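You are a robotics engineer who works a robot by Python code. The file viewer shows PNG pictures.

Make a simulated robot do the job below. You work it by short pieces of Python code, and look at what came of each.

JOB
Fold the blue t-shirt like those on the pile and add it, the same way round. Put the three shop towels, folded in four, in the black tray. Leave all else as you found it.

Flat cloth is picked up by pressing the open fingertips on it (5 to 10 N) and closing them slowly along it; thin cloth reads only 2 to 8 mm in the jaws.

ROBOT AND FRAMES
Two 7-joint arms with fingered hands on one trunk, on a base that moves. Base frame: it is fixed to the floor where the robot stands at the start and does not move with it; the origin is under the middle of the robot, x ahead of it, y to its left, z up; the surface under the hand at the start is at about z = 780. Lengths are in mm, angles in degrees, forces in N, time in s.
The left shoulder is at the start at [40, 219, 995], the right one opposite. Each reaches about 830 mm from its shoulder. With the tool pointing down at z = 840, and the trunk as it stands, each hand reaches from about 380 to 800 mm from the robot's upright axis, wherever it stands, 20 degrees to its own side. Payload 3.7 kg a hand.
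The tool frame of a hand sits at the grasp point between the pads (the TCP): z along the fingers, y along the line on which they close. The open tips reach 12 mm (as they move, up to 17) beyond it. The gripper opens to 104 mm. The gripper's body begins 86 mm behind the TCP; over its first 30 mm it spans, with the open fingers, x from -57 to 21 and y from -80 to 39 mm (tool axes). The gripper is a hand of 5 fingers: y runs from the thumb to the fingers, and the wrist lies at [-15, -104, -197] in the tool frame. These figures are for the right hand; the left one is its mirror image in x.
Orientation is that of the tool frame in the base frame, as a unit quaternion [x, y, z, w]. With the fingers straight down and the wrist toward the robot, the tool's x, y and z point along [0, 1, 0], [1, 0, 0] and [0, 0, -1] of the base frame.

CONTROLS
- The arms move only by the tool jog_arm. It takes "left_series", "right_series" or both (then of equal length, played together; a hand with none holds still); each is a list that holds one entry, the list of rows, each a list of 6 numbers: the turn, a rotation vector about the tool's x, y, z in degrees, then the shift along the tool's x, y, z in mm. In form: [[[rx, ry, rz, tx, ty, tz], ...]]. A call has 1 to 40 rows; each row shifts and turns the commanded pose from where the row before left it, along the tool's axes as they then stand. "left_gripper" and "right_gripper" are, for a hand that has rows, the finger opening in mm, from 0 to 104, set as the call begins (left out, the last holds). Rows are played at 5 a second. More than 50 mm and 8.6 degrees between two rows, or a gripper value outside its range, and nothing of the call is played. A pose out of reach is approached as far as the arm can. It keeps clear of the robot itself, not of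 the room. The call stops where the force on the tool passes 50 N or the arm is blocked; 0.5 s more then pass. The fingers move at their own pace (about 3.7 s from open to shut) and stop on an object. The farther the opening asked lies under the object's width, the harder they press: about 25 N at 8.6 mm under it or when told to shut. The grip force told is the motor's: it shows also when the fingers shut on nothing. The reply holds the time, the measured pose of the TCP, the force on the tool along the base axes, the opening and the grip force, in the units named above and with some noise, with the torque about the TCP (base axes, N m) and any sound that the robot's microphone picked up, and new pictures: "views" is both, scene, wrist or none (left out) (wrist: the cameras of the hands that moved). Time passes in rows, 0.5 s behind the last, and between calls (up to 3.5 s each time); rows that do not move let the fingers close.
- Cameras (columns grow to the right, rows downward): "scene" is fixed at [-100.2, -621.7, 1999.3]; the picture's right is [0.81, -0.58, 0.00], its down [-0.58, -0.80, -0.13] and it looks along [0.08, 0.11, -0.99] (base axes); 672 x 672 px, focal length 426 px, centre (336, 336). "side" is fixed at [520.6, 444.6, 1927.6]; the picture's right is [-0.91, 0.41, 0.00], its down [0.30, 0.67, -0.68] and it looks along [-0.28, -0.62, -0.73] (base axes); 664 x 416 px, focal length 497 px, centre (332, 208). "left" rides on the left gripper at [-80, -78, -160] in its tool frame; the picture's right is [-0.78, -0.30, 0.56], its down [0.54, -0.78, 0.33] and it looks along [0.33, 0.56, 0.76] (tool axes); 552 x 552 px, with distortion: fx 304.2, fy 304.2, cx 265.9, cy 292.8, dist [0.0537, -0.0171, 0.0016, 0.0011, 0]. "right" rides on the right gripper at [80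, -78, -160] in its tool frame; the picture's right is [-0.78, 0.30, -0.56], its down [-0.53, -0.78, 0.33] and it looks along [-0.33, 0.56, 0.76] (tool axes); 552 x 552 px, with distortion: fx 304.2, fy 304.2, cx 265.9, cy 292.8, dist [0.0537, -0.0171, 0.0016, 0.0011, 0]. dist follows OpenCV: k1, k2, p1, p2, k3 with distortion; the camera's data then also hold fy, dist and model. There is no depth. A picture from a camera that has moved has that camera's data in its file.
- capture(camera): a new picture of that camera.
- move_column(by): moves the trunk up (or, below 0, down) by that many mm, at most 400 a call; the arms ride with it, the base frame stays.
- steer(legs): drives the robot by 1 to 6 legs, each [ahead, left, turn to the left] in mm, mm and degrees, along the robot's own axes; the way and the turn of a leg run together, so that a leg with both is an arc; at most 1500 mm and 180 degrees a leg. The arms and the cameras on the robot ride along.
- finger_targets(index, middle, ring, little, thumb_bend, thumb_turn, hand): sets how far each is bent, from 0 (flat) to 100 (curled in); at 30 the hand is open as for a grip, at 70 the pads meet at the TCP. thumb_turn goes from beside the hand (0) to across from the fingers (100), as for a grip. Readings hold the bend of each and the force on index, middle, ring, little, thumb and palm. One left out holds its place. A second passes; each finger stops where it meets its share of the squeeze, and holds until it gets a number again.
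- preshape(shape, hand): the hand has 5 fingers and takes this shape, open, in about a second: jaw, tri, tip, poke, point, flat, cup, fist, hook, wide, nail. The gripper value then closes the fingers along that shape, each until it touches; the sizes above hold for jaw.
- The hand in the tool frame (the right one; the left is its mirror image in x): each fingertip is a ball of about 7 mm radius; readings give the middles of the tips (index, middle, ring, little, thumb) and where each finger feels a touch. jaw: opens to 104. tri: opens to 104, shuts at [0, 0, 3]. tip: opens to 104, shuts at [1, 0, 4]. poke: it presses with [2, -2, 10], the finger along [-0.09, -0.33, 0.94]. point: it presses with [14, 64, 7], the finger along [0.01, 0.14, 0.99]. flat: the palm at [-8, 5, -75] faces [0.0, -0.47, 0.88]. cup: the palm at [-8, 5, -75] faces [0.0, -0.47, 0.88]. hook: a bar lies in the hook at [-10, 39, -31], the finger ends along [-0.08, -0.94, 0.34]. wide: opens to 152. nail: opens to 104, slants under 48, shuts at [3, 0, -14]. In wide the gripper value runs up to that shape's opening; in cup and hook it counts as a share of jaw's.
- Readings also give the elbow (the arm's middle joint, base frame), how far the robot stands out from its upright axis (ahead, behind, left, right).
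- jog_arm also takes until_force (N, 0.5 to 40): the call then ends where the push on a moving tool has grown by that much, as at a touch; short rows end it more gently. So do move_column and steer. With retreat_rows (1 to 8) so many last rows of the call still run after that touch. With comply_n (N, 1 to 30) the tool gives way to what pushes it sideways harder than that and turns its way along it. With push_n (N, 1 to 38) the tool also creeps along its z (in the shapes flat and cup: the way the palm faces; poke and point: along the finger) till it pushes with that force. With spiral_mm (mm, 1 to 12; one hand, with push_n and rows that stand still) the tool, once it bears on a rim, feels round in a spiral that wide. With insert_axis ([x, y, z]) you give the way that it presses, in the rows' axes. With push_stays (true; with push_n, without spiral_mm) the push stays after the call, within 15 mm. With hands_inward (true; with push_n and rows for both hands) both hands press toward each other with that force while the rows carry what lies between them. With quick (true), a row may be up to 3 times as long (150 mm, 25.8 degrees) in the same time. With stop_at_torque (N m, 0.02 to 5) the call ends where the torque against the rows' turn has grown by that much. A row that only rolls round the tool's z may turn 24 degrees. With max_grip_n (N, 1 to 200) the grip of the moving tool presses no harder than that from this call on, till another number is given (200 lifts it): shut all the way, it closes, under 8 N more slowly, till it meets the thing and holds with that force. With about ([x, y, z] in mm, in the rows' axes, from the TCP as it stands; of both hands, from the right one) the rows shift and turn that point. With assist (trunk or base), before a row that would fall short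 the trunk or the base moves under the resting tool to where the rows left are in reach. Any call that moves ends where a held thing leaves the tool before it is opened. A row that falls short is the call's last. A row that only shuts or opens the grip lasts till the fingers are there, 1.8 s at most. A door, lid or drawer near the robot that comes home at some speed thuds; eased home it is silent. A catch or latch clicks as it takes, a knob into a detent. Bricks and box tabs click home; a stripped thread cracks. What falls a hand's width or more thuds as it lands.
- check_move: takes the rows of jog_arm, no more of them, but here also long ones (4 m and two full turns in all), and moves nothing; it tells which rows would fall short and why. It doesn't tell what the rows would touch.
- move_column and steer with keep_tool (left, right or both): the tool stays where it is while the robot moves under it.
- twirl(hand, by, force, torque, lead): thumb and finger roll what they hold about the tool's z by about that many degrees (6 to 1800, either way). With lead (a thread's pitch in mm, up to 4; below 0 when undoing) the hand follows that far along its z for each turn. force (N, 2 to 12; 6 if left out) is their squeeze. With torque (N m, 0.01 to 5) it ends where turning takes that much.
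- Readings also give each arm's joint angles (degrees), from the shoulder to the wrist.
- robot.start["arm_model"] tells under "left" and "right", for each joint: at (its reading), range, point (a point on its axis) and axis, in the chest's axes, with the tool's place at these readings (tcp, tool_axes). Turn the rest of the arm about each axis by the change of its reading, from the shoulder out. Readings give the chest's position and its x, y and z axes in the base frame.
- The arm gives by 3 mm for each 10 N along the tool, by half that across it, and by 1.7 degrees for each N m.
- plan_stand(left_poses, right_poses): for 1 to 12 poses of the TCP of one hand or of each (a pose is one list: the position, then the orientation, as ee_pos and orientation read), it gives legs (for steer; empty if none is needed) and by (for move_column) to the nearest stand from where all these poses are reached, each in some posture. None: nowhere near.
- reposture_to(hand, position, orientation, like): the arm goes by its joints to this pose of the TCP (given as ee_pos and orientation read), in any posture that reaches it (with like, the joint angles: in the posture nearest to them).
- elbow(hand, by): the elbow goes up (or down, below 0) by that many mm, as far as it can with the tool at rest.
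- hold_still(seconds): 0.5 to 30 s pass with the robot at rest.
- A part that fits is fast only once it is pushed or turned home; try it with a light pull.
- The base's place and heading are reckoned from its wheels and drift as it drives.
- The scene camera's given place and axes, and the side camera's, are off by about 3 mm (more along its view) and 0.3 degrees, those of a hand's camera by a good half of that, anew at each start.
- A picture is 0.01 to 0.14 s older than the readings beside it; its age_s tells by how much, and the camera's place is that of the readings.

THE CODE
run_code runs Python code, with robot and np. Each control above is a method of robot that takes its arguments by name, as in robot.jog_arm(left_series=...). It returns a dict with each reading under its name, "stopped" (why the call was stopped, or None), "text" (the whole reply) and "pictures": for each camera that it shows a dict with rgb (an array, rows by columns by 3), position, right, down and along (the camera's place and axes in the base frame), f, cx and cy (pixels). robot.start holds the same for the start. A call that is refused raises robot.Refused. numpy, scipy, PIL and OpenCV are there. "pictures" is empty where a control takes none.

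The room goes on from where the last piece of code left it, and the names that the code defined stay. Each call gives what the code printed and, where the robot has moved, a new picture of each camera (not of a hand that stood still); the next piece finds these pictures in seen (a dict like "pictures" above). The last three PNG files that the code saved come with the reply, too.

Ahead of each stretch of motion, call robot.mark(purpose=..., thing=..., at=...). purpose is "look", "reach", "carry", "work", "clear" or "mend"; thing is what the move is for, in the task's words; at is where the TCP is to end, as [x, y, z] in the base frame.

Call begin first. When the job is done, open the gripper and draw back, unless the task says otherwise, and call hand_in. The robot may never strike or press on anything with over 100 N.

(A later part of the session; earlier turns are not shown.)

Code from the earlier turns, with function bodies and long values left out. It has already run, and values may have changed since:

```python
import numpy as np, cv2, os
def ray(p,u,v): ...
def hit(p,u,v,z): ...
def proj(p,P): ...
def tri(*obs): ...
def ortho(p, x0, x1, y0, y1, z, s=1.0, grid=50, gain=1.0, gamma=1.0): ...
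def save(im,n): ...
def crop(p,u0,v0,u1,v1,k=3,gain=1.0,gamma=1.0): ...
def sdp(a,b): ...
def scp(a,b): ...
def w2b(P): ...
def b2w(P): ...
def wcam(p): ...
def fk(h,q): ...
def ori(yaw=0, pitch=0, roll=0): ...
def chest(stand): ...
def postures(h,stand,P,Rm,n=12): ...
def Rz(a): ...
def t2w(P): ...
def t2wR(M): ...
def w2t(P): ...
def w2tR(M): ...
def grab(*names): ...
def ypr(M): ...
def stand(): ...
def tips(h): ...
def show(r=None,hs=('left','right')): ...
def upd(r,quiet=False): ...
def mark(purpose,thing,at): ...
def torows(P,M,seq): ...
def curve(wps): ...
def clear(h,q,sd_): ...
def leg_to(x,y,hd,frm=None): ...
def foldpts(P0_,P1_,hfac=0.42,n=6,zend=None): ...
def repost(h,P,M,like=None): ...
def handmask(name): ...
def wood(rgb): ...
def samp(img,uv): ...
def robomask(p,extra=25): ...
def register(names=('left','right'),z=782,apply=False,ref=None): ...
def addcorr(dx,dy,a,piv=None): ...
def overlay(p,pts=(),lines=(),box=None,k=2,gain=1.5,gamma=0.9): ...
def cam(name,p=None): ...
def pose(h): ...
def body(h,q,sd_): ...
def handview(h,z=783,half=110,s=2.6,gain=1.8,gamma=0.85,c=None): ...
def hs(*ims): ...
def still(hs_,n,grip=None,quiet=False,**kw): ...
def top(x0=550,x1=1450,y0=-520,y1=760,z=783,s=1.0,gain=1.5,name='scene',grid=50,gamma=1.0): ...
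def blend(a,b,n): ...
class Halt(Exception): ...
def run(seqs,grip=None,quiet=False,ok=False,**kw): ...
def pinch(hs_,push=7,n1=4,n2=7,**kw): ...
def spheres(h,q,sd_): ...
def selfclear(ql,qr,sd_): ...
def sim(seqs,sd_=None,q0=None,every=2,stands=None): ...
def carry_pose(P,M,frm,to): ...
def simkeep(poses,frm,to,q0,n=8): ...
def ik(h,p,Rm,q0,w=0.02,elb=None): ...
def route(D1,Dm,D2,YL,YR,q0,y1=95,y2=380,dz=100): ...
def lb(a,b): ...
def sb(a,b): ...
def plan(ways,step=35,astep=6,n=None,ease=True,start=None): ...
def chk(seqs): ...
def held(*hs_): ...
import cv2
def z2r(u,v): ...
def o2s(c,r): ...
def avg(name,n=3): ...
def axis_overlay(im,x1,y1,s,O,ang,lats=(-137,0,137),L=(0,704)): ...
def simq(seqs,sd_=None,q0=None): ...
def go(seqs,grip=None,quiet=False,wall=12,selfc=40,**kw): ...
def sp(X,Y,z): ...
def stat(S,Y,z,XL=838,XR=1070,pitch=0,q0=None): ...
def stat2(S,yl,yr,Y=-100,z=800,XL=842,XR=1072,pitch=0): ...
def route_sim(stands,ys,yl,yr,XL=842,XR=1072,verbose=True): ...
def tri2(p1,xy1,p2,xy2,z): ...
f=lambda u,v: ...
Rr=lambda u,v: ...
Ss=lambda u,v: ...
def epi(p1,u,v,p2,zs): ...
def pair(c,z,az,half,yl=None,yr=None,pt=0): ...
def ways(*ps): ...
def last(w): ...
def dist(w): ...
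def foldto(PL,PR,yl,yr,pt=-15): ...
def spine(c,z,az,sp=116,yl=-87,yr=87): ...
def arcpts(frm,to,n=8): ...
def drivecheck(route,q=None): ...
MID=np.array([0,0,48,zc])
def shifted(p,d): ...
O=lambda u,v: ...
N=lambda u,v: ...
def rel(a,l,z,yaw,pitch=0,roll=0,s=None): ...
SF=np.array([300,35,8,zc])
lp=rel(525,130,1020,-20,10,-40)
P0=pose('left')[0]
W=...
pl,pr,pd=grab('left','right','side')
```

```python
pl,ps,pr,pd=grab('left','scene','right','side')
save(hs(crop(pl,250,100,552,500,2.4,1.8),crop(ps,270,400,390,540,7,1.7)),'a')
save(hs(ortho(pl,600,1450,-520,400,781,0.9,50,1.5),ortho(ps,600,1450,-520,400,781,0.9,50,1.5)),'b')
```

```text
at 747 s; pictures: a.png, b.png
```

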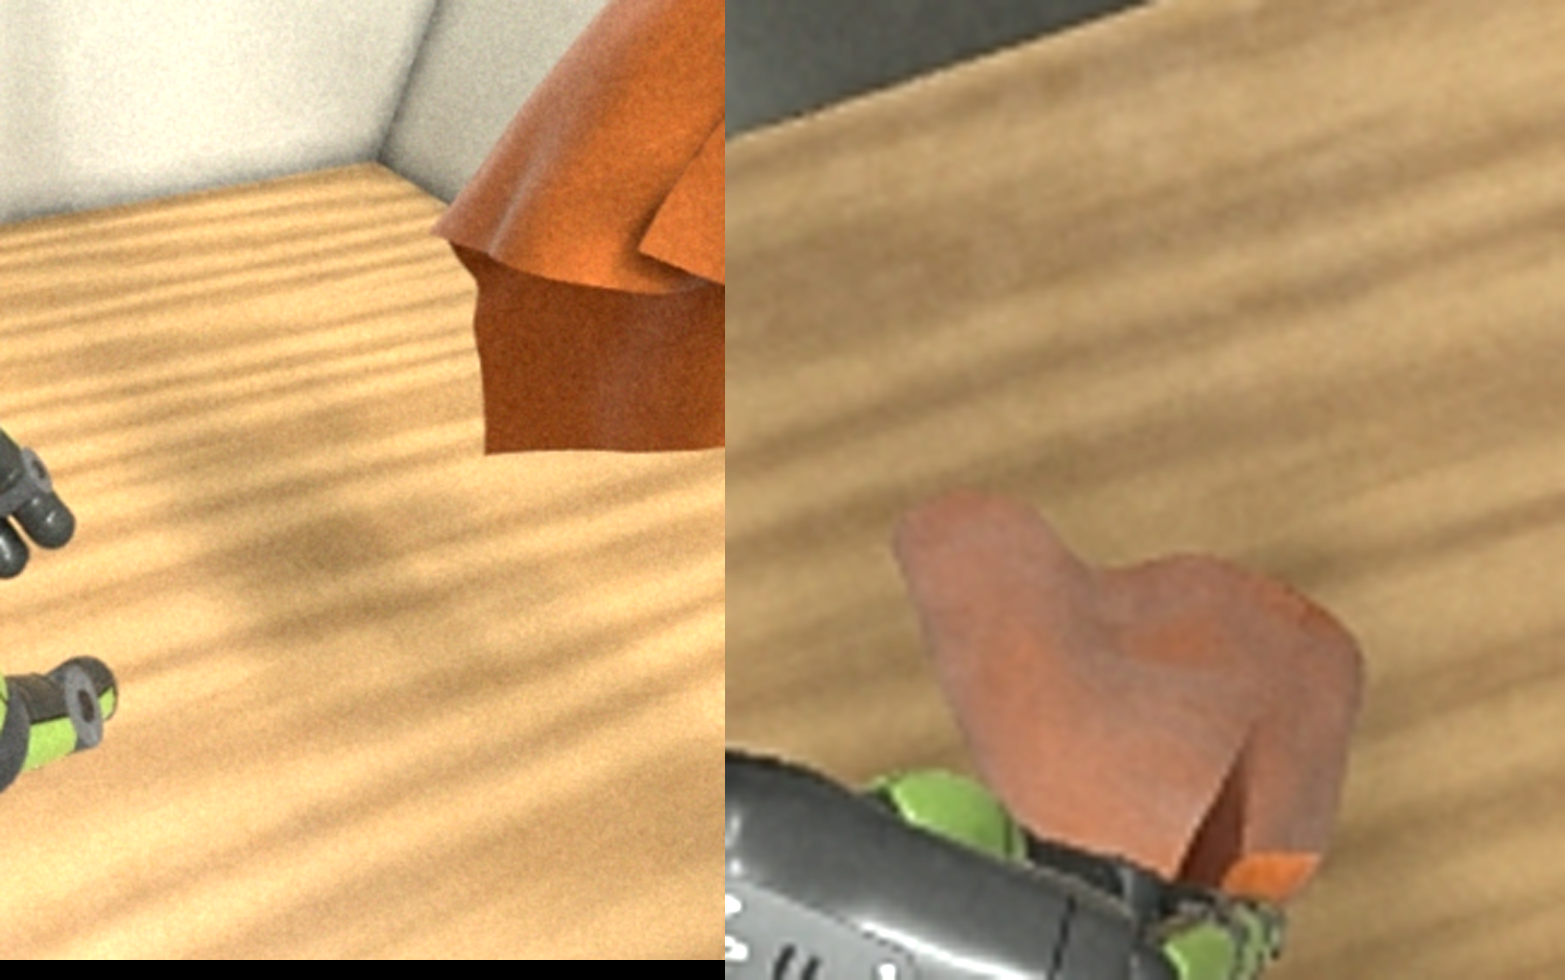

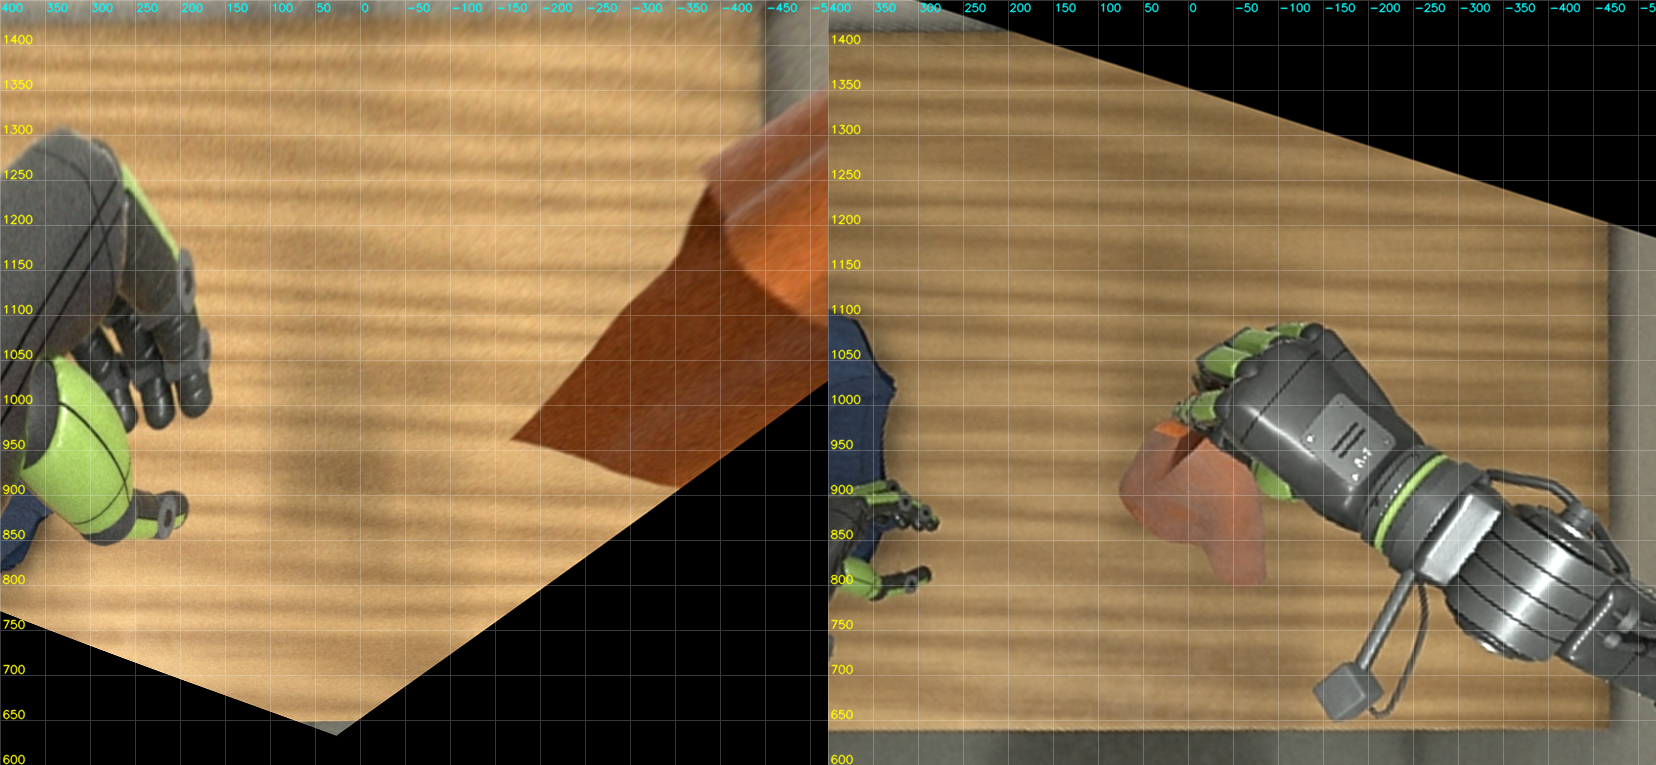

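```python
def overlay(p,h,k=8,half=32,gain=1.8):
    T=tips(h);uv=proj(p,T);c=uv.mean(0);u0,v0=int(c[0]-half),int(c[1]-half)
    u0=max(u0,0);v0=max(v0,0)
    im=crop(p,u0,v0,u0+2*half,v0+2*half,k,gain)
    for (u,v),t in zip(uv,T):
        r=7*p['f']/np.dot(t-p['position'],p['along'])
        cv2.circle(im,(int((u-u0+.5)*k),int((v-v0+.5)*k)),int(r*k),(255,0,255),1,cv2.LINE_AA)
    return im
ps=avg('scene',4);pd=avg('side',4);pl=avg('left',2)
save(hs(overlay(ps,'left',10),overlay(pd,'left',10)),'a')
save(hs(crop(pd,360,0,440,100,8,1.6),crop(pl,420,100,552,300,4,2)),'b')
```

```text
at 747 s; pictures: a.png, b.png
```

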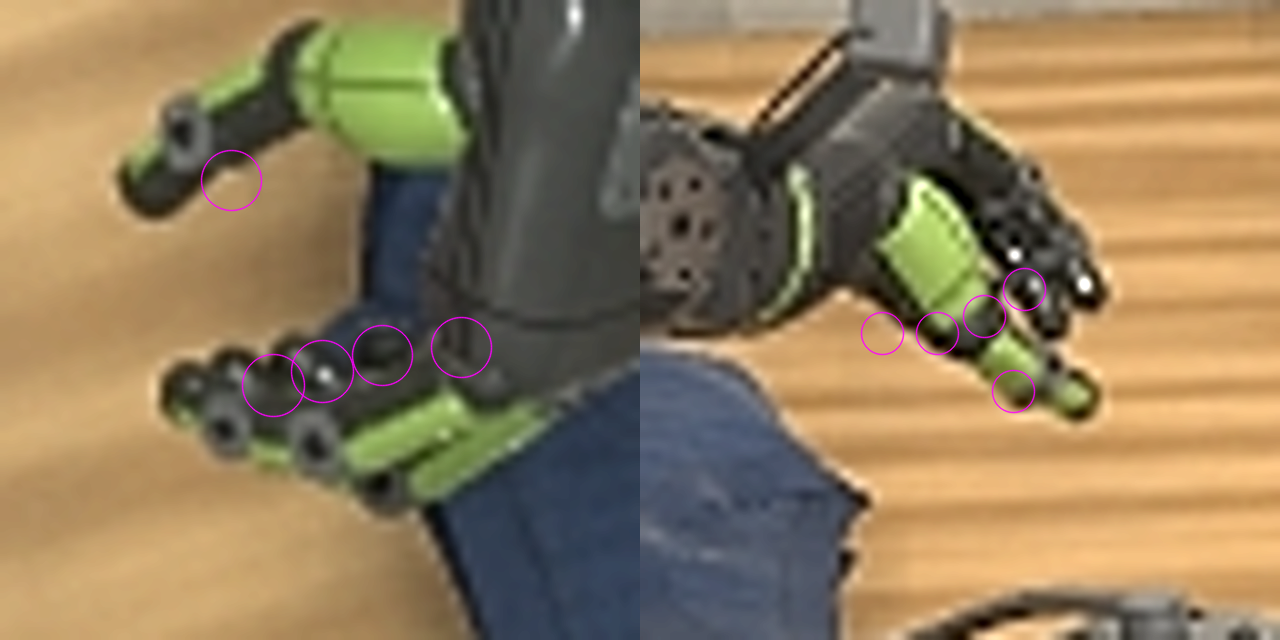

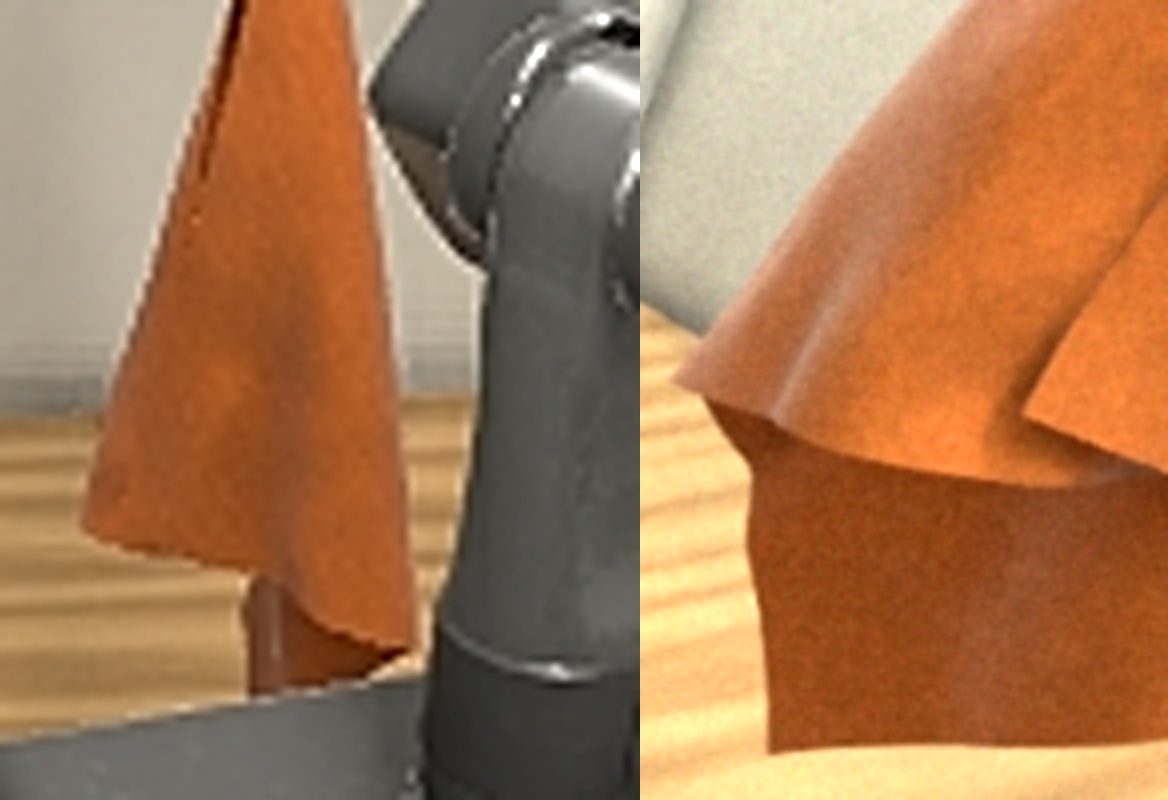

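```python
T=tips('left')[4];u,v=proj(ps,T);d=hit(ps,u-8.0,v+0.3,T[2])-T;print(d.round(1))
addcorr(d[0],d[1],0)
pl,pr,ps=grab('left','right','scene');register()
pl=cam('left')
Bp=(pl,420+(1025-640)/4,100+413/4)
print('B',tri(Bp,(pd,360+85/8,525/8)),'fold',tri((pl,420+(675-640)/4,100+380/4),(pd,360+85/8,525/8)))
im=crop(ps,280,465,370,545,10,1.7);im2=crop(pd,360,0,440,100,8,1.6)
o,dr=ray(*Bp)
for t in range(280,420,20):
    X=o+dr/np.linalg.norm(dr)*t;print(t,X.round(0),round(np.linalg.norm(X-pose('right')[0])))
    for p,I,u0,v0,k in ((ps,im,280,465,10),(pd,im2,360,0,8)):
        q=proj(p,X);c=(int((q[0]-u0+.5)*k),int((q[1]-v0+.5)*k));cv2.circle(I,c,3,(0,255,255),-1);cv2.putText(I,str(t),(c[0]+4,c[1]),0,.45,(0,255,255),1)
save(hs(im,im2),'a')
```

```text
[ -4.9 -17.5   0. ]
CORR [-2.91 -8.34 -1.07]
left dx,dy,deg [-0.75 -2.25  3.63] cost 0.7645 -> 0.5179 shift at hand [-15.7  28.5   0. ]
right dx,dy,deg [0. 0. 0.] cost 0.0 -> 0.0 shift at hand [0. 0. 0.]
both dx,dy,deg [-0.75 -2.25  3.63] cost 0.7645 -> 0.5179 shift at hand [-8.8 29.6  0. ]
B (array([ 813. ,   80.5, 1078.7]), [3.0, 3.0]) fold (array([ 887.6,   66. , 1039.1]), [8.0, 8.0])
280 [ 818.   74. 1078.] 256
300 [ 826.   57. 1071.] 261
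320 [ 835.   40. 1063.] 268
340 [ 843.   24. 1056.] 276
360 [ 852.    7. 1049.] 286
380 [ 860.   -9. 1041.] 296
400 [ 868.  -26. 1034.] 307
at 747 s; pictures: a.png
```

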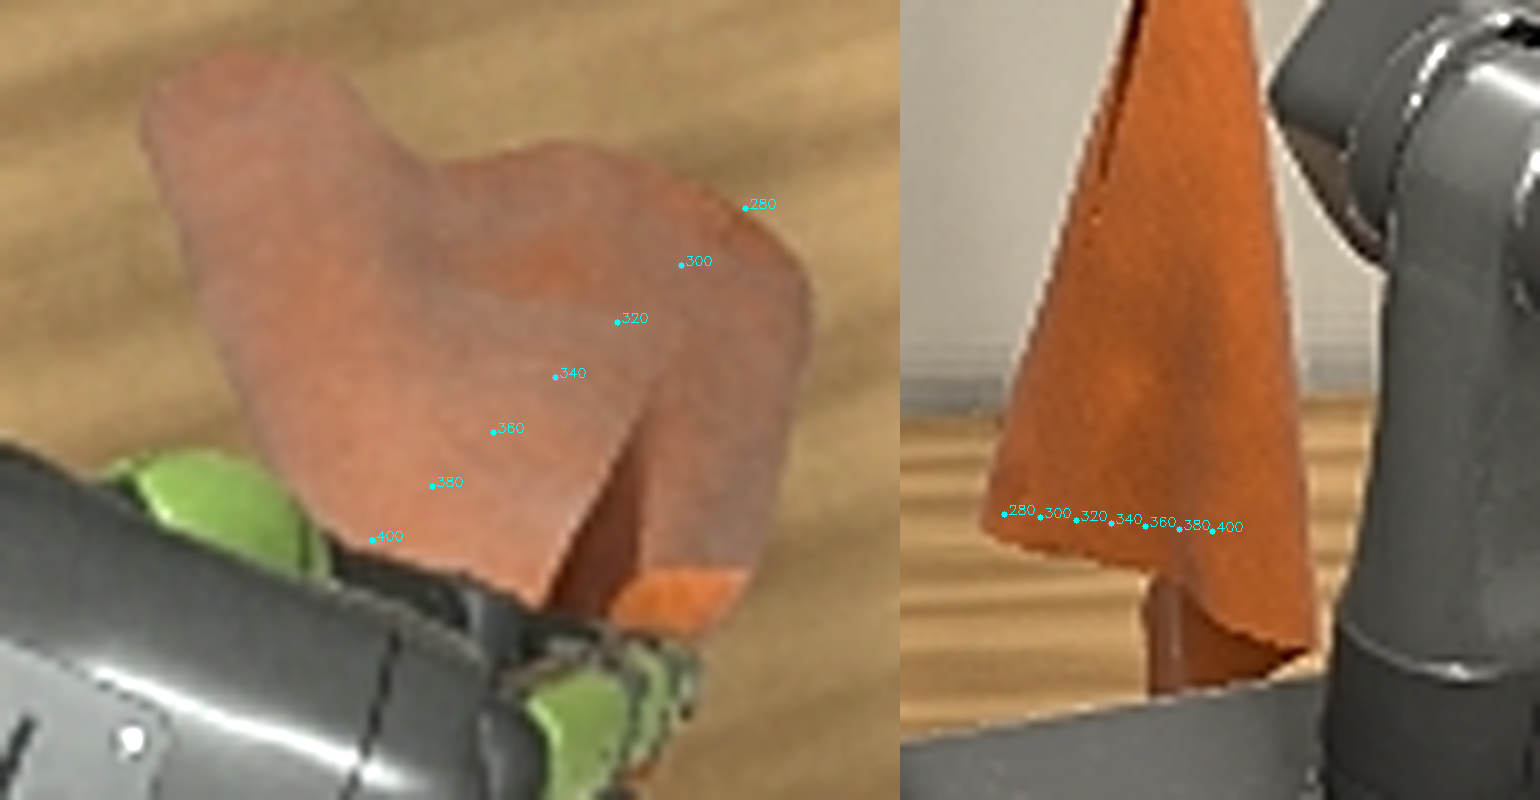

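```python
M=ori(-55,0,-68);Bc=np.array([815,78,1077.]);G=Bc+[-14,0,17]
pre=G-M[:,2]*75
P0=pose('left')[0]
w=plan({'left':[((850,200,1085),ori(-35,5,-55)),(pre,M)]},step=22)
mark('reach','orange shop towel',G)
go(w,grip={'left':26})
pl,ps,pd=grab('left','scene','side')
save(hs(crop(pl,200,200,500,500,3,2.0),crop(ps,280,455,380,555,9,1.7)),'a')
```

```text
sim left 13 rows (116, 'elb-Lwall', 0) ikerr 34.7 q [87, -2, -65, 8, 136, -103, -19] elb [ 620.  287. 1193.]
   self (184, 'Rcam-head', 0)
Traceback (most recent call last):
  File "code225", line 6, in <module>
    go(w,grip={'left':26})
    ~~^^^^^^^^^^^^^^^^^^^^
  File "code121", line 11, in go
    if c<wall or s_<selfc or e>1.5: raise Halt('predicted too tight')
                                    ^^^^^^^^^^^^^^^^^^^^^^^^^^^^^^^^^
Halt: predicted too tight
at 747 s; pictures: none, as the robot has not moved
```

```python
A0=pose('right')[0];print(A0.round(0))
for (x,y,z),yr,psi,rl in (((740,130,1280),75,-50,-65),((740,130,1280),75,-35,-65),((720,160,1270),80,-50,-60),((760,160,1270),80,-40,-60),((700,120,1270),75,-55,-65)):
    M=ori(psi,0,rl);G=np.array([x,y,z])+Bc-A0+[-14,0,17];pre=G-M[:,2]*75
    w=plan({'left':[((810,290,1030),ori(-25,5,-50)),(pre,M)],'right':[((A0+[x,y,z])/2,ori((50+yr)/2,35)),((x,y,z),ori(yr,35))]},step=22)
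    print((x,y,z),yr,psi,rl);q=sim(w)
    w2=plan({'left':[(G,M)]},start=last(w));sim(w2,None,q)
```

```text
[ 825.   38. 1332.]
(740, 130, 1280) 75 -50 -65
sim left 12 rows (113, 'elb-Lwall', 0) ikerr 0.0 q [72, 28, -61, 53, 135, -93, -10] elb [ 553.  441. 1122.]
sim right 12 rows (52, 'elb-Rwall', 0) ikerr 0.0 q [95, 41, -60, 110, 93, -48, 12] elb [ 664. -315. 1234.]
   self (150, 'Rcam-head', 10)
sim left 4 rows (183, 'elb-Lwall', 3) ikerr 0.0 q [64, 34, -62, 75, 134, -80, -5] elb [ 517.  467. 1089.]
   self (150, 'Rcam-head', 0)
(740, 130, 1280) 75 -35 -65
sim left 11 rows (113, 'elb-Lwall', 0) ikerr 0.0 q [64, 41, -57, 75, 133, -74, 1] elb [ 493.  496. 1103.]
sim right 11 rows (52, 'elb-Rwall', 0) ikerr 0.0 q [95, 41, -60, 110, 93, -48, 12] elb [ 664. -315. 1234.]
   self (150, 'Rcam-head', 10)
sim left 4 rows (149, 'elb-Lwall', 2) ikerr 0.0 q [58, 43, -59, 90, 130, -62, 5] elb [ 473.  501. 1082.]
   self (150, 'Rcam-head', 0)
(720, 160, 1270) 80 -50 -60
sim left 12 rows (113, 'elb-Lwall', 0) ikerr 0.0 q [70, 34, -59, 62, 132, -92, -10] elb [ 527.  470. 1119.]
sim right 12 rows (52, 'elb-Rwall', 0) ikerr 0.0 q [94, 36, -61, 110, 94, -47, 10] elb [ 675. -292. 1230.]
   self (145, 'Rcam-head', 11)
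sim left 4 rows (160, 'elb-Lwall', 3) ikerr 0.0 q [61, 40, -59, 81, 131, -80, -7] elb [ 492.  491. 1089.]
   self (145, 'Rcam-head', 0)
(760, 160, 1270) 80 -40 -60
sim left 10 rows (113, 'elb-Lwall', 0) ikerr 0.0 q [70, 35, -58, 61, 131, -85, -7] elb [ 523.  475. 1119.]
sim right 10 rows (53, 'elb-Rwall', 0) ikerr 0.0 q [92, 34, -60, 102, 98, -48, 1] elb [ 680. -282. 1222.]
   self (180, 'Rcam-head', 4)
sim left 4 rows (160, 'elb-Lwall', 3) ikerr 0.0 q [62, 40, -59, 79, 129, -73, -3] elb [ 493.  490. 1090.]
   self (173, 'Lcam-Rif', 3)
(700, 120, 1270) 75 -55 -65
sim left 13 rows (113, 'elb-Lwall', 0) ikerr 0.0 q [68, 30, -59, 63, 135, -92, -8] elb [ 539.  450. 1105.]
sim right 13 rows (50, 'elb-Rwall', 2) ikerr 0.0 q [95, 45, -60, 120, 90, -47, 21] elb [ 654. -334. 1235.]
   self (109, 'Rcam-head', 12)
sim left 4 rows (177, 'elb-Lwall', 3) ikerr 0.0 q [60, 36, -60, 83, 133, -80, -5] elb [ 504.  472. 1075.]
   self (109, 'Rcam-head', 0)
at 747 s; pictures: none, as the robot has not moved
```

```python
A1=np.array([745,140,1280.]);M=ori(-42,0,-65);G=A1+Bc-A0+[-18,-4,17];pre=G-M[:,2]*95
print(G,pre)
w=plan({'left':[((810,285,1035),ori(-25,5,-52)),(pre,M)],'right':[((A0+A1)/2,ori(64,35)),(A1,ori(78,35))]},step=14,astep=4)
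go(w,grip={'left':26})
```

```text
[ 716.53705337  176.28261177 1042.4       ] [ 774.14868988  240.26681629 1082.54873487]
sim left 15 rows (113, 'elb-Lwall', 0) ikerr 0.0 q [70, 33, -58, 58, 134, -88, -6] elb [ 531.  466. 1118.]
sim right 15 rows (52, 'elb-Rwall', 0) ikerr 0.0 q [94, 38, -59, 107, 97, -49, 6] elb [ 671. -303. 1230.]
   self (162, 'Rcam-head', 14)
t 750.5 stand [ 304.6   36.2   10.5 1201.5] out [630.0, 320.0, 460.0, 480.0] 
left [ 774.2  240.2 1082.8] ypr [-41.8  -0.1 -65. ] F [-0.3 -1.5  1.5] w 27.8 g 0.1 ff [0.0, 0.0, 0.0, 0.0, 0.1, 0.0] elb [ 528.  469. 1123.] q [71, 35, -60, 60, 136, -87, -6]
right [ 744.5  140.1 1280. ] ypr [77.8 34.8  0.2] F [-0.8  0.1 -0.8] w 0.0 g 25.0 ff [0.0, 0.0, 0.0, 0.0, 0.0, 0.0] elb [ 670. -304. 1233.] q [95, 38, -60, 107, 96, -49, 8]
at 751 s; pictures: scene, right, left, side
```

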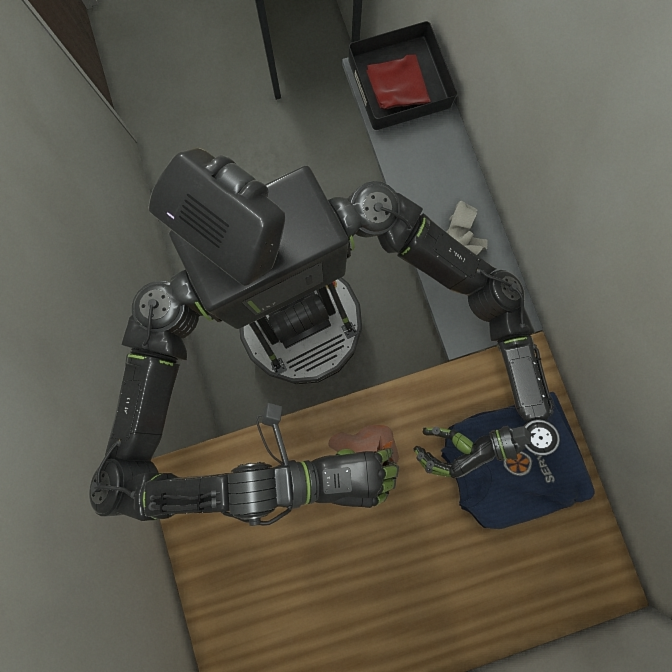

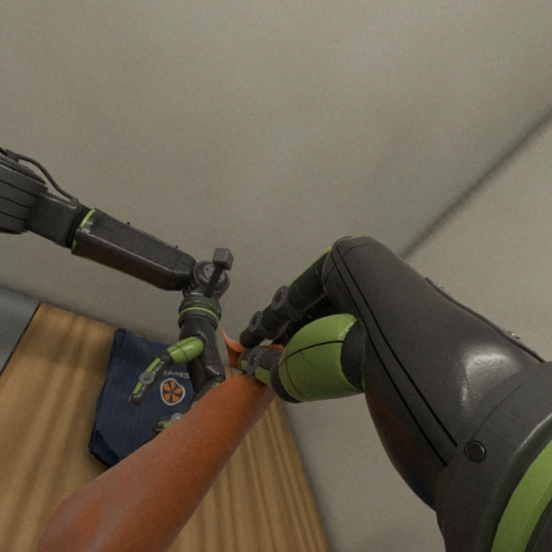

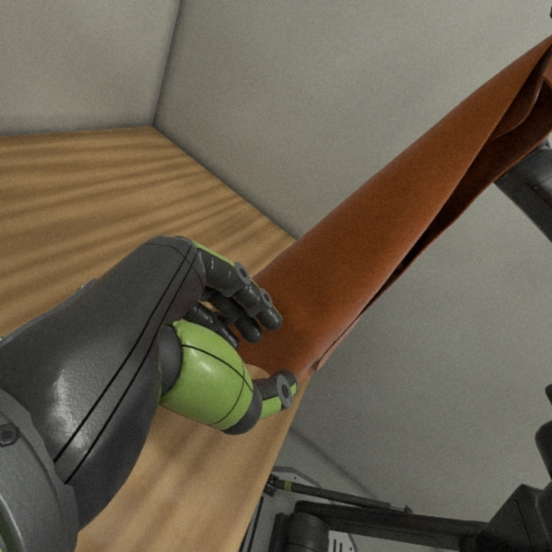

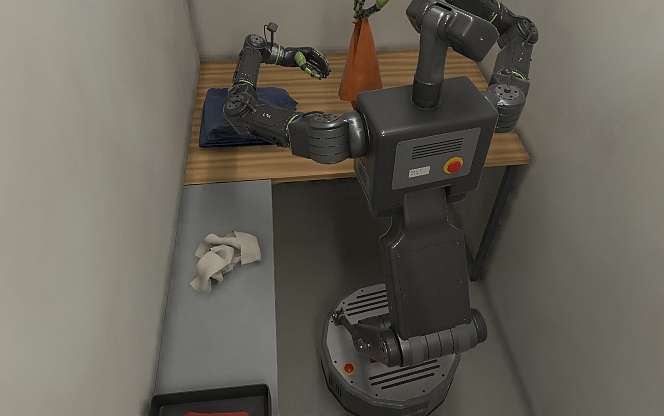

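```python
pl,ps,pd=grab('left','scene','side')
save(hs(crop(pl,200,200,500,500,3,2.0),crop(ps,320,410,430,520,8,1.7)),'a')
save(crop(pd,290,20,400,130,8,1.6),'b')
```

```text
at 754 s; pictures: a.png, b.png
```

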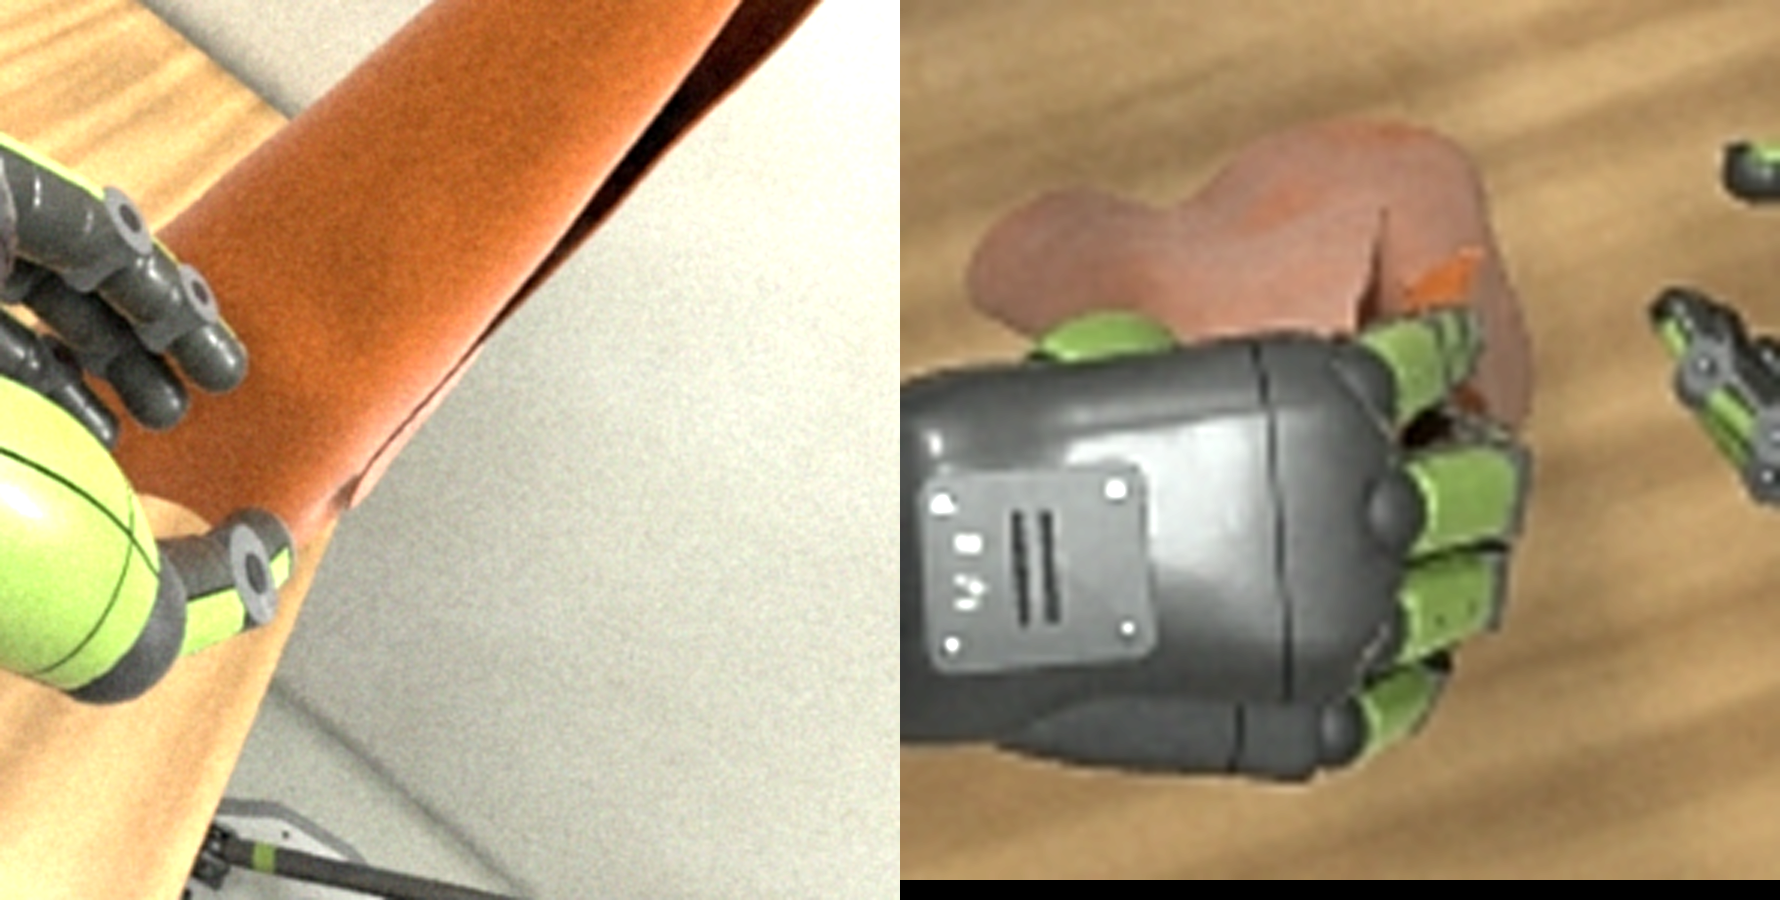

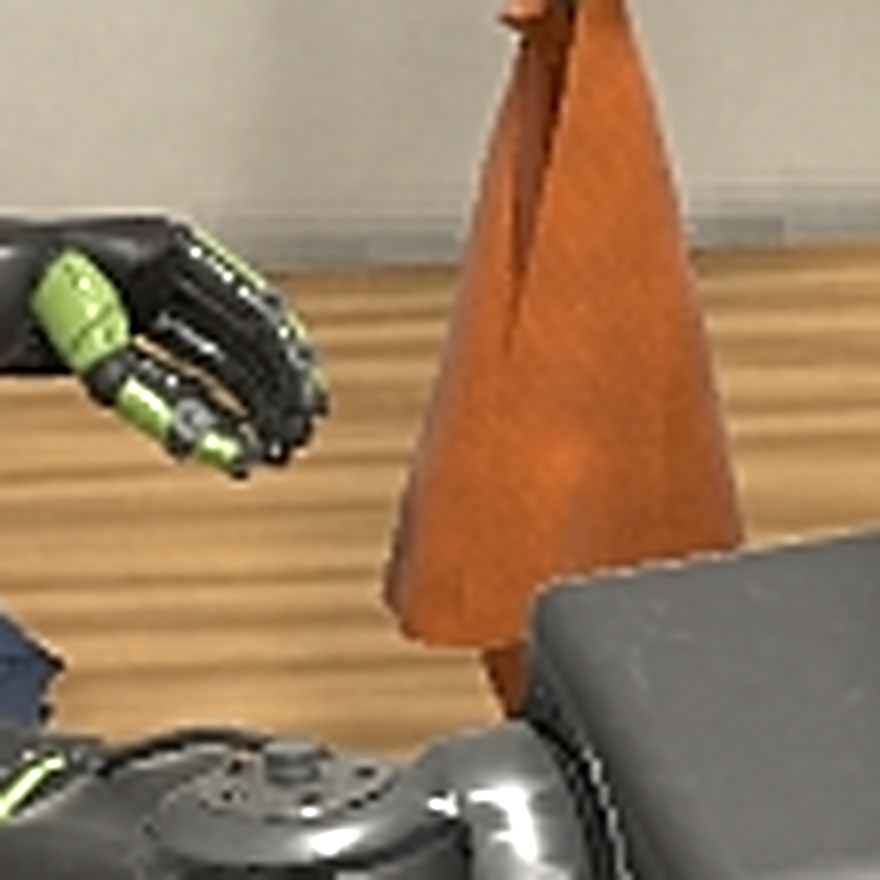

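```python
pl=avg('left',3);pd=avg('side',3);ps=avg('scene',3)
def curve3(p1,pts1,p2,pts2):
    out=[];pts2=np.array(pts2,float);c=np.vstack([pts2[i]+(pts2[i+1]-pts2[i])*t for i in range(len(pts2)-1) for t in np.linspace(0,1,40)])
    for u,v in pts1:
        best=min((sum(tri((p1,u,v),(p2,*q))[1]),i) for i,q in enumerate(c));out.append((tri((p1,u,v),(p2,*c[best[1]]))[0],best[0]))
    return out
L_=lambda u,v:(200+u/3-.5,200+v/3-.5);S_=lambda u,v:(290+u/8-.5,20+v/8-.5)
edge=curve3(pl,[L_(*x) for x in ((350,500),(400,432),(480,350),(560,268),(620,205),(690,128),(760,62),(820,3))],pd,[S_(*x) for x in ((575,10),(555,150),(510,340),(480,500),(460,640))])
A1=pose('right')[0]
for X,e in edge: print(X,e,round(np.linalg.norm(X-A1)))
save(crop(pl,330,0,552,330,3.2,2.6),'a')
print(pl['position'].round(0))
```

```text
[ 725.8  165.5 1024.8] 0.4 257
[ 730.7  161.6 1055.4] 0.2 226
[ 732.3  156.9 1091.3] 0.6 190
[ 733.6  152.3 1122. ] 0.6 159
[ 734.6  148.9 1142.5] 0.4 138
[ 735.9  144.5 1164.1] 0.8 116
[ 736.   141.  1182.9] 0.2 97
[ 736.3  138.2 1197.9] 0.6 83
[ 792.  375. 1223.]
at 754 s; pictures: a.png
```

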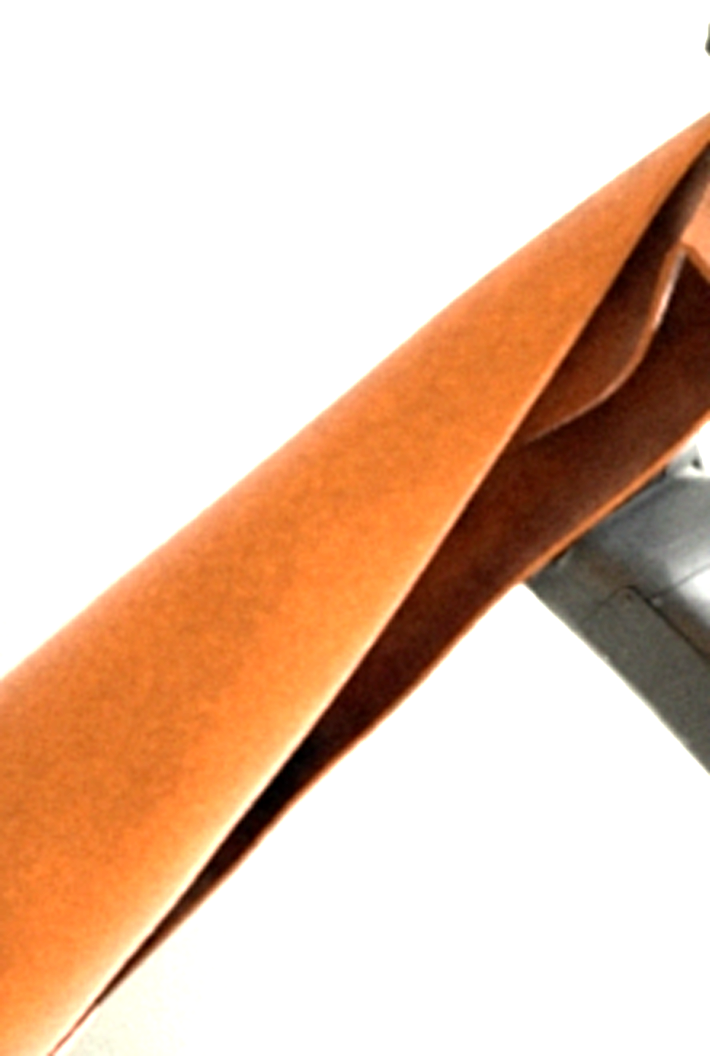

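```python
psi=-24;M=ori(psi,0,-58)
n_=np.array([np.cos(np.radians(-25)),np.sin(np.radians(-25)),0]);d_=np.array([n_[1],-n_[0],0])
idx=M@np.array([-6,16,4.])
E=np.array([736,140.6,1185.])
T0=E+10*n_-40*d_+[0,0,8]-idx;T1=E+8*n_+14*d_-idx
print(T0.round(0),T1.round(0))
go(plan({'left':[(T0,M),(T1,M)]},step=16),grip={'left':18},selfc=20)
pl,ps,pd=grab('left','scene','side')
save(hs(crop(pl,180,230,400,450,4,2.4),crop(pd,310,10,400,120,8,1.6)),'a')
```

```text
[ 750.  185. 1190.] [ 725.  137. 1182.]
sim left 14 rows (138, 'elb-Lwall', 8) ikerr 0.0 q [81, 46, -64, 103, 120, -53, 36] elb [ 493.  515. 1173.]
   self (71, 'Lcam-Rif', 13)
t 757.0 stand [ 304.6   36.2   10.5 1201.1] out [520.0, 320.0, 510.0, 480.0] 
left [ 725.   137.2 1181.9] ypr [-23.8  -0.3 -58.2] F [-0.4 -0.6  1.5] w 19.2 g 0.0 ff [0.1, 0.0, 0.0, 0.1, 0.0, 0.0] elb [ 489.  514. 1175.] q [81, 47, -64, 103, 120, -53, 36]
right [ 744.9  140.  1279.8] ypr [77.6 34.7  0.2] F [-0.9 -0.5 -0.9] w 0.0 g 24.9 ff [0.1, 0.1, 0.0, 0.0, 0.1, 0.0] elb [ 670. -304. 1233.] q [95, 38, -60, 107, 96, -49, 8]
at 758 s; pictures: scene, left, side, a.png
```

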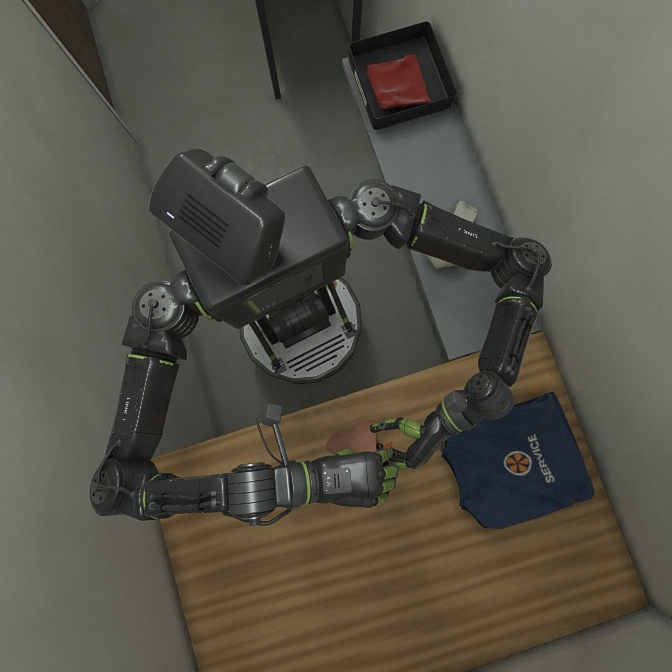

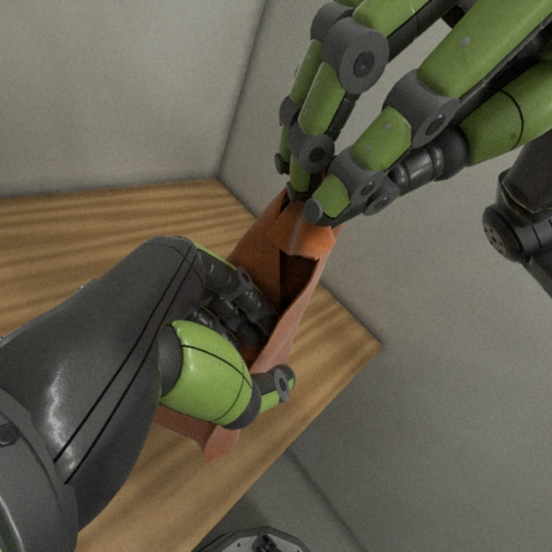

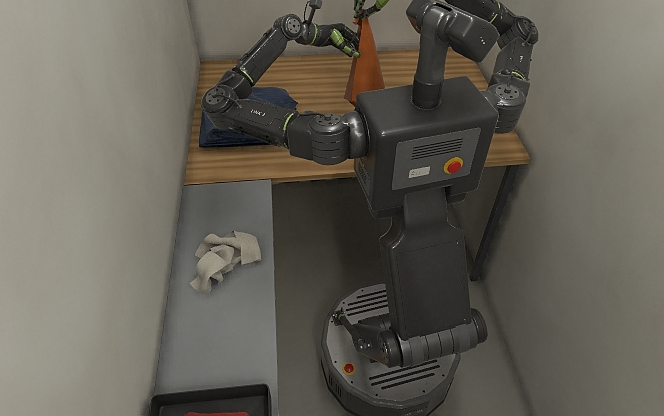

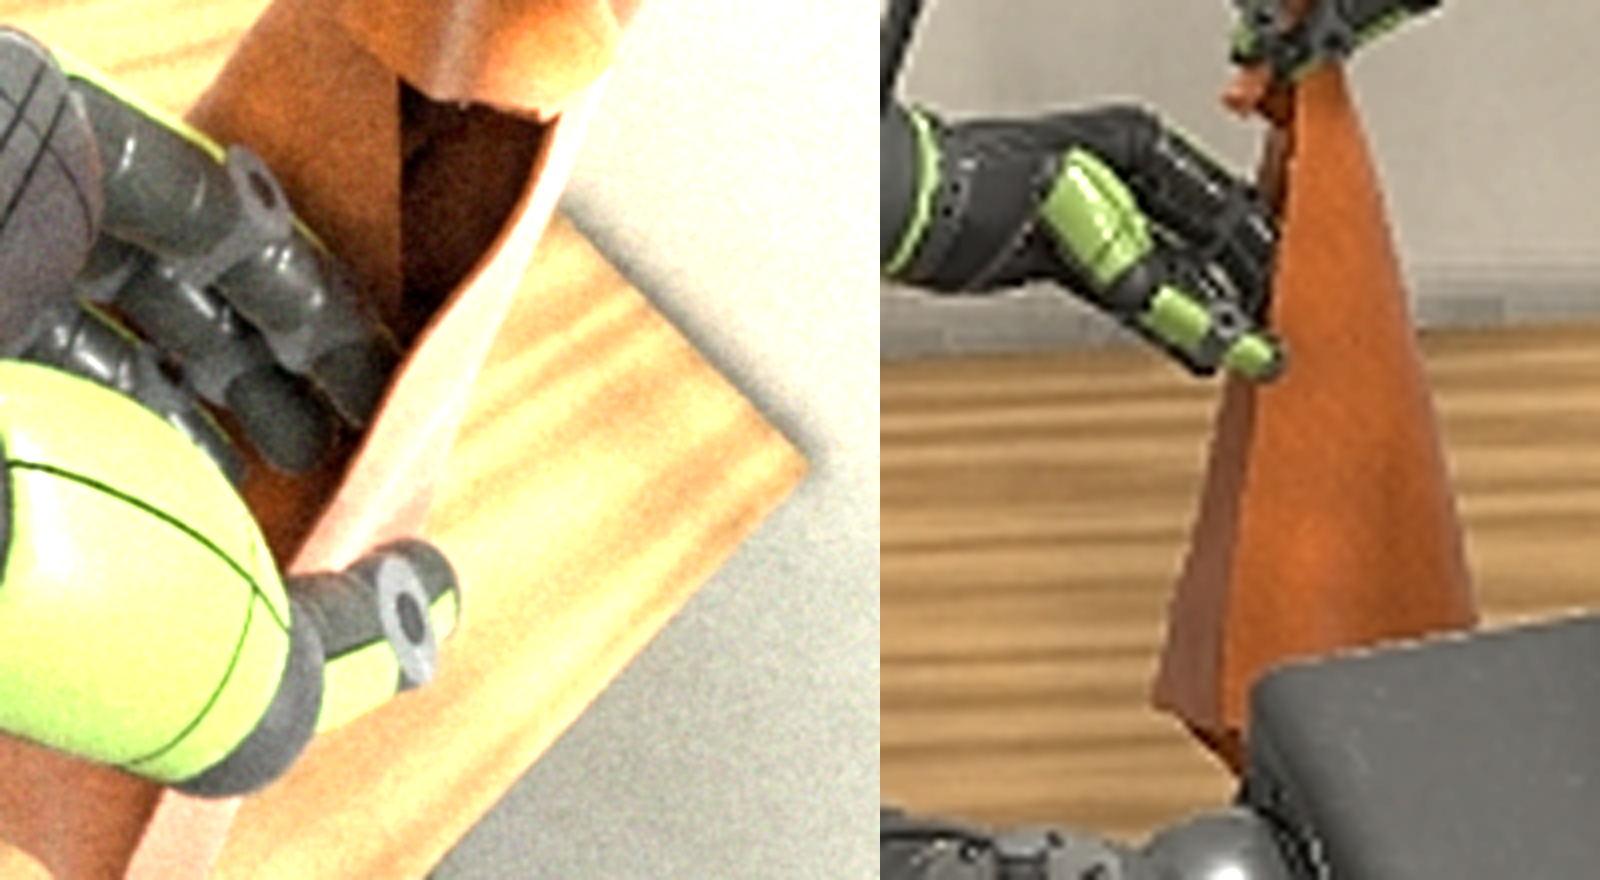

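```python
pl,pd=grab('left','side')
save(hs(crop(pl,150,340,310,500,5,2.0),crop(pd,325,40,385,120,10,1.6)),'a')
S2_=lambda u,v:(310+(u-880)/8-.5,10+v/8-.5)
for X,e in curve3(pl,[(205,461),(205,450),(216,426),(252,370),(272,336)],pd,[S2_(*x) for x in ((1295,120),(1270,300),(1250,420),(1230,600),(1220,760))]): print(X,e,round(np.linalg.norm(X-A1)))
```

```text
[ 708.2  153.  1014.8] 0.2 268
[ 715.1  151.4 1025.3] 0.0 257
[ 721.2  149.2 1071.5] 0.0 210
[ 727.   141.8 1156.5] 0.4 125
[ 731.1  137.  1190.3] 0.6 91
at 759 s; pictures: a.png
```

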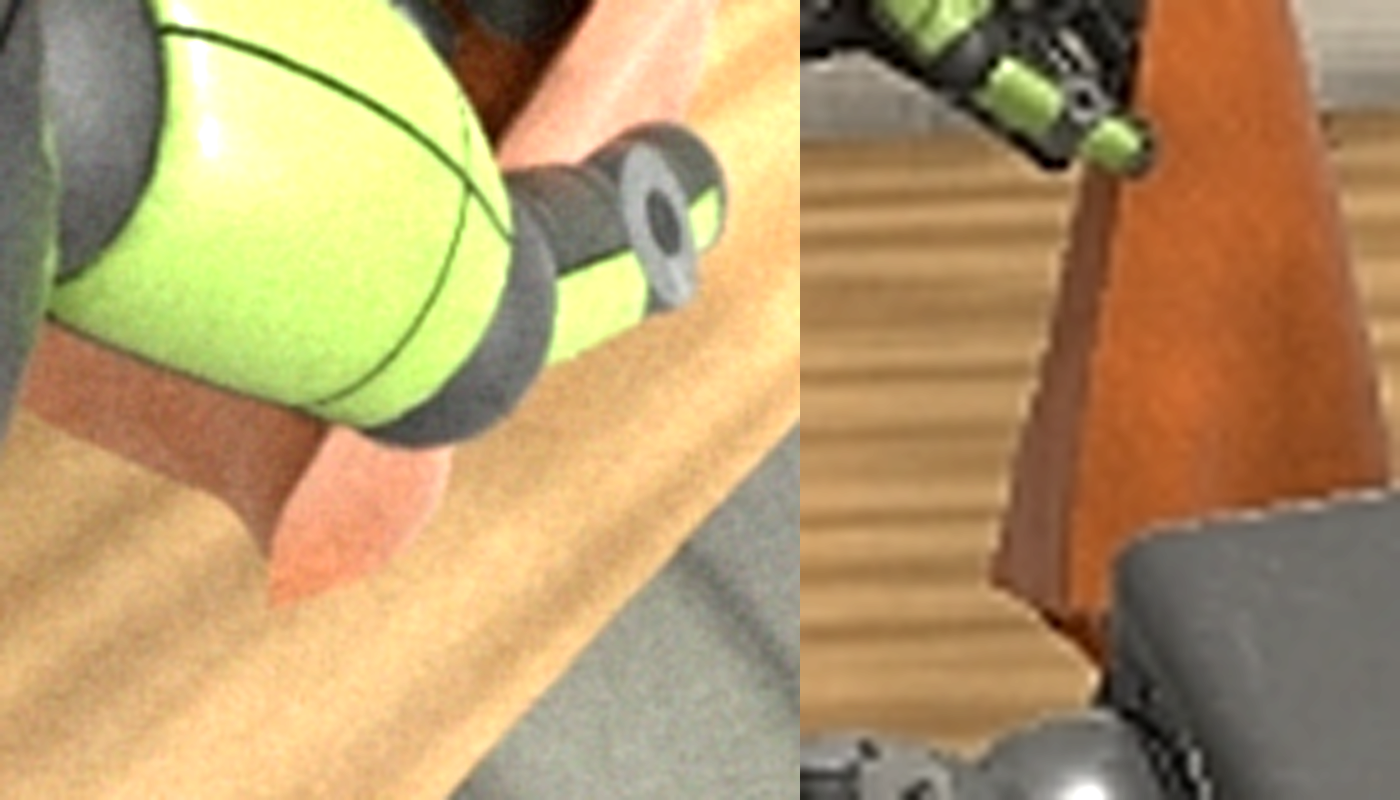

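```python
I1=np.array([724,146,1120.])+7*n_+19*d_;I2=np.array([717,150,1046.])+5*n_+20*d_
mark('reach','orange shop towel',I2-idx)
go(plan({'left':[(I1-idx,M),(I2-idx,M)]},step=14),selfc=20)
pl,ps,pd=grab('left','scene','side')
save(hs(crop(pl,180,230,400,450,4,2.4),crop(pd,310,30,400,120,9,1.6)),'a')
```

```text
sim left 13 rows (128, 'elb-Lwall', 8) ikerr 0.0 q [64, 51, -69, 108, 116, -42, 22] elb [ 452.  527. 1112.]
   self (73, 'Lcam-Rif', 0)
t 761.7 stand [ 304.6   36.2   10.5 1201.8] out [510.0, 320.0, 530.0, 480.0] 
left [ 701.5  142.  1042.7] ypr [-23.7  -0.1 -58.2] F [-0.6 -0.6  1.5] w 19.2 g 0.1 ff [0.1, 0.0, 0.0, 0.0, 0.1, 0.0] elb [ 449.  525. 1112.] q [63, 51, -68, 109, 116, -42, 22]
right [ 744.8  140.2 1279.8] ypr [77.6 34.7  0.2] F [-0.8 -0.4 -1.2] w 0.0 g 25.1 ff [0.0, 0.0, 0.0, 0.0, 0.1, 0.1] elb [ 670. -304. 1233.] q [94, 38, -60, 107, 96, -48, 8]
at 763 s; pictures: scene, left, side, a.png
```

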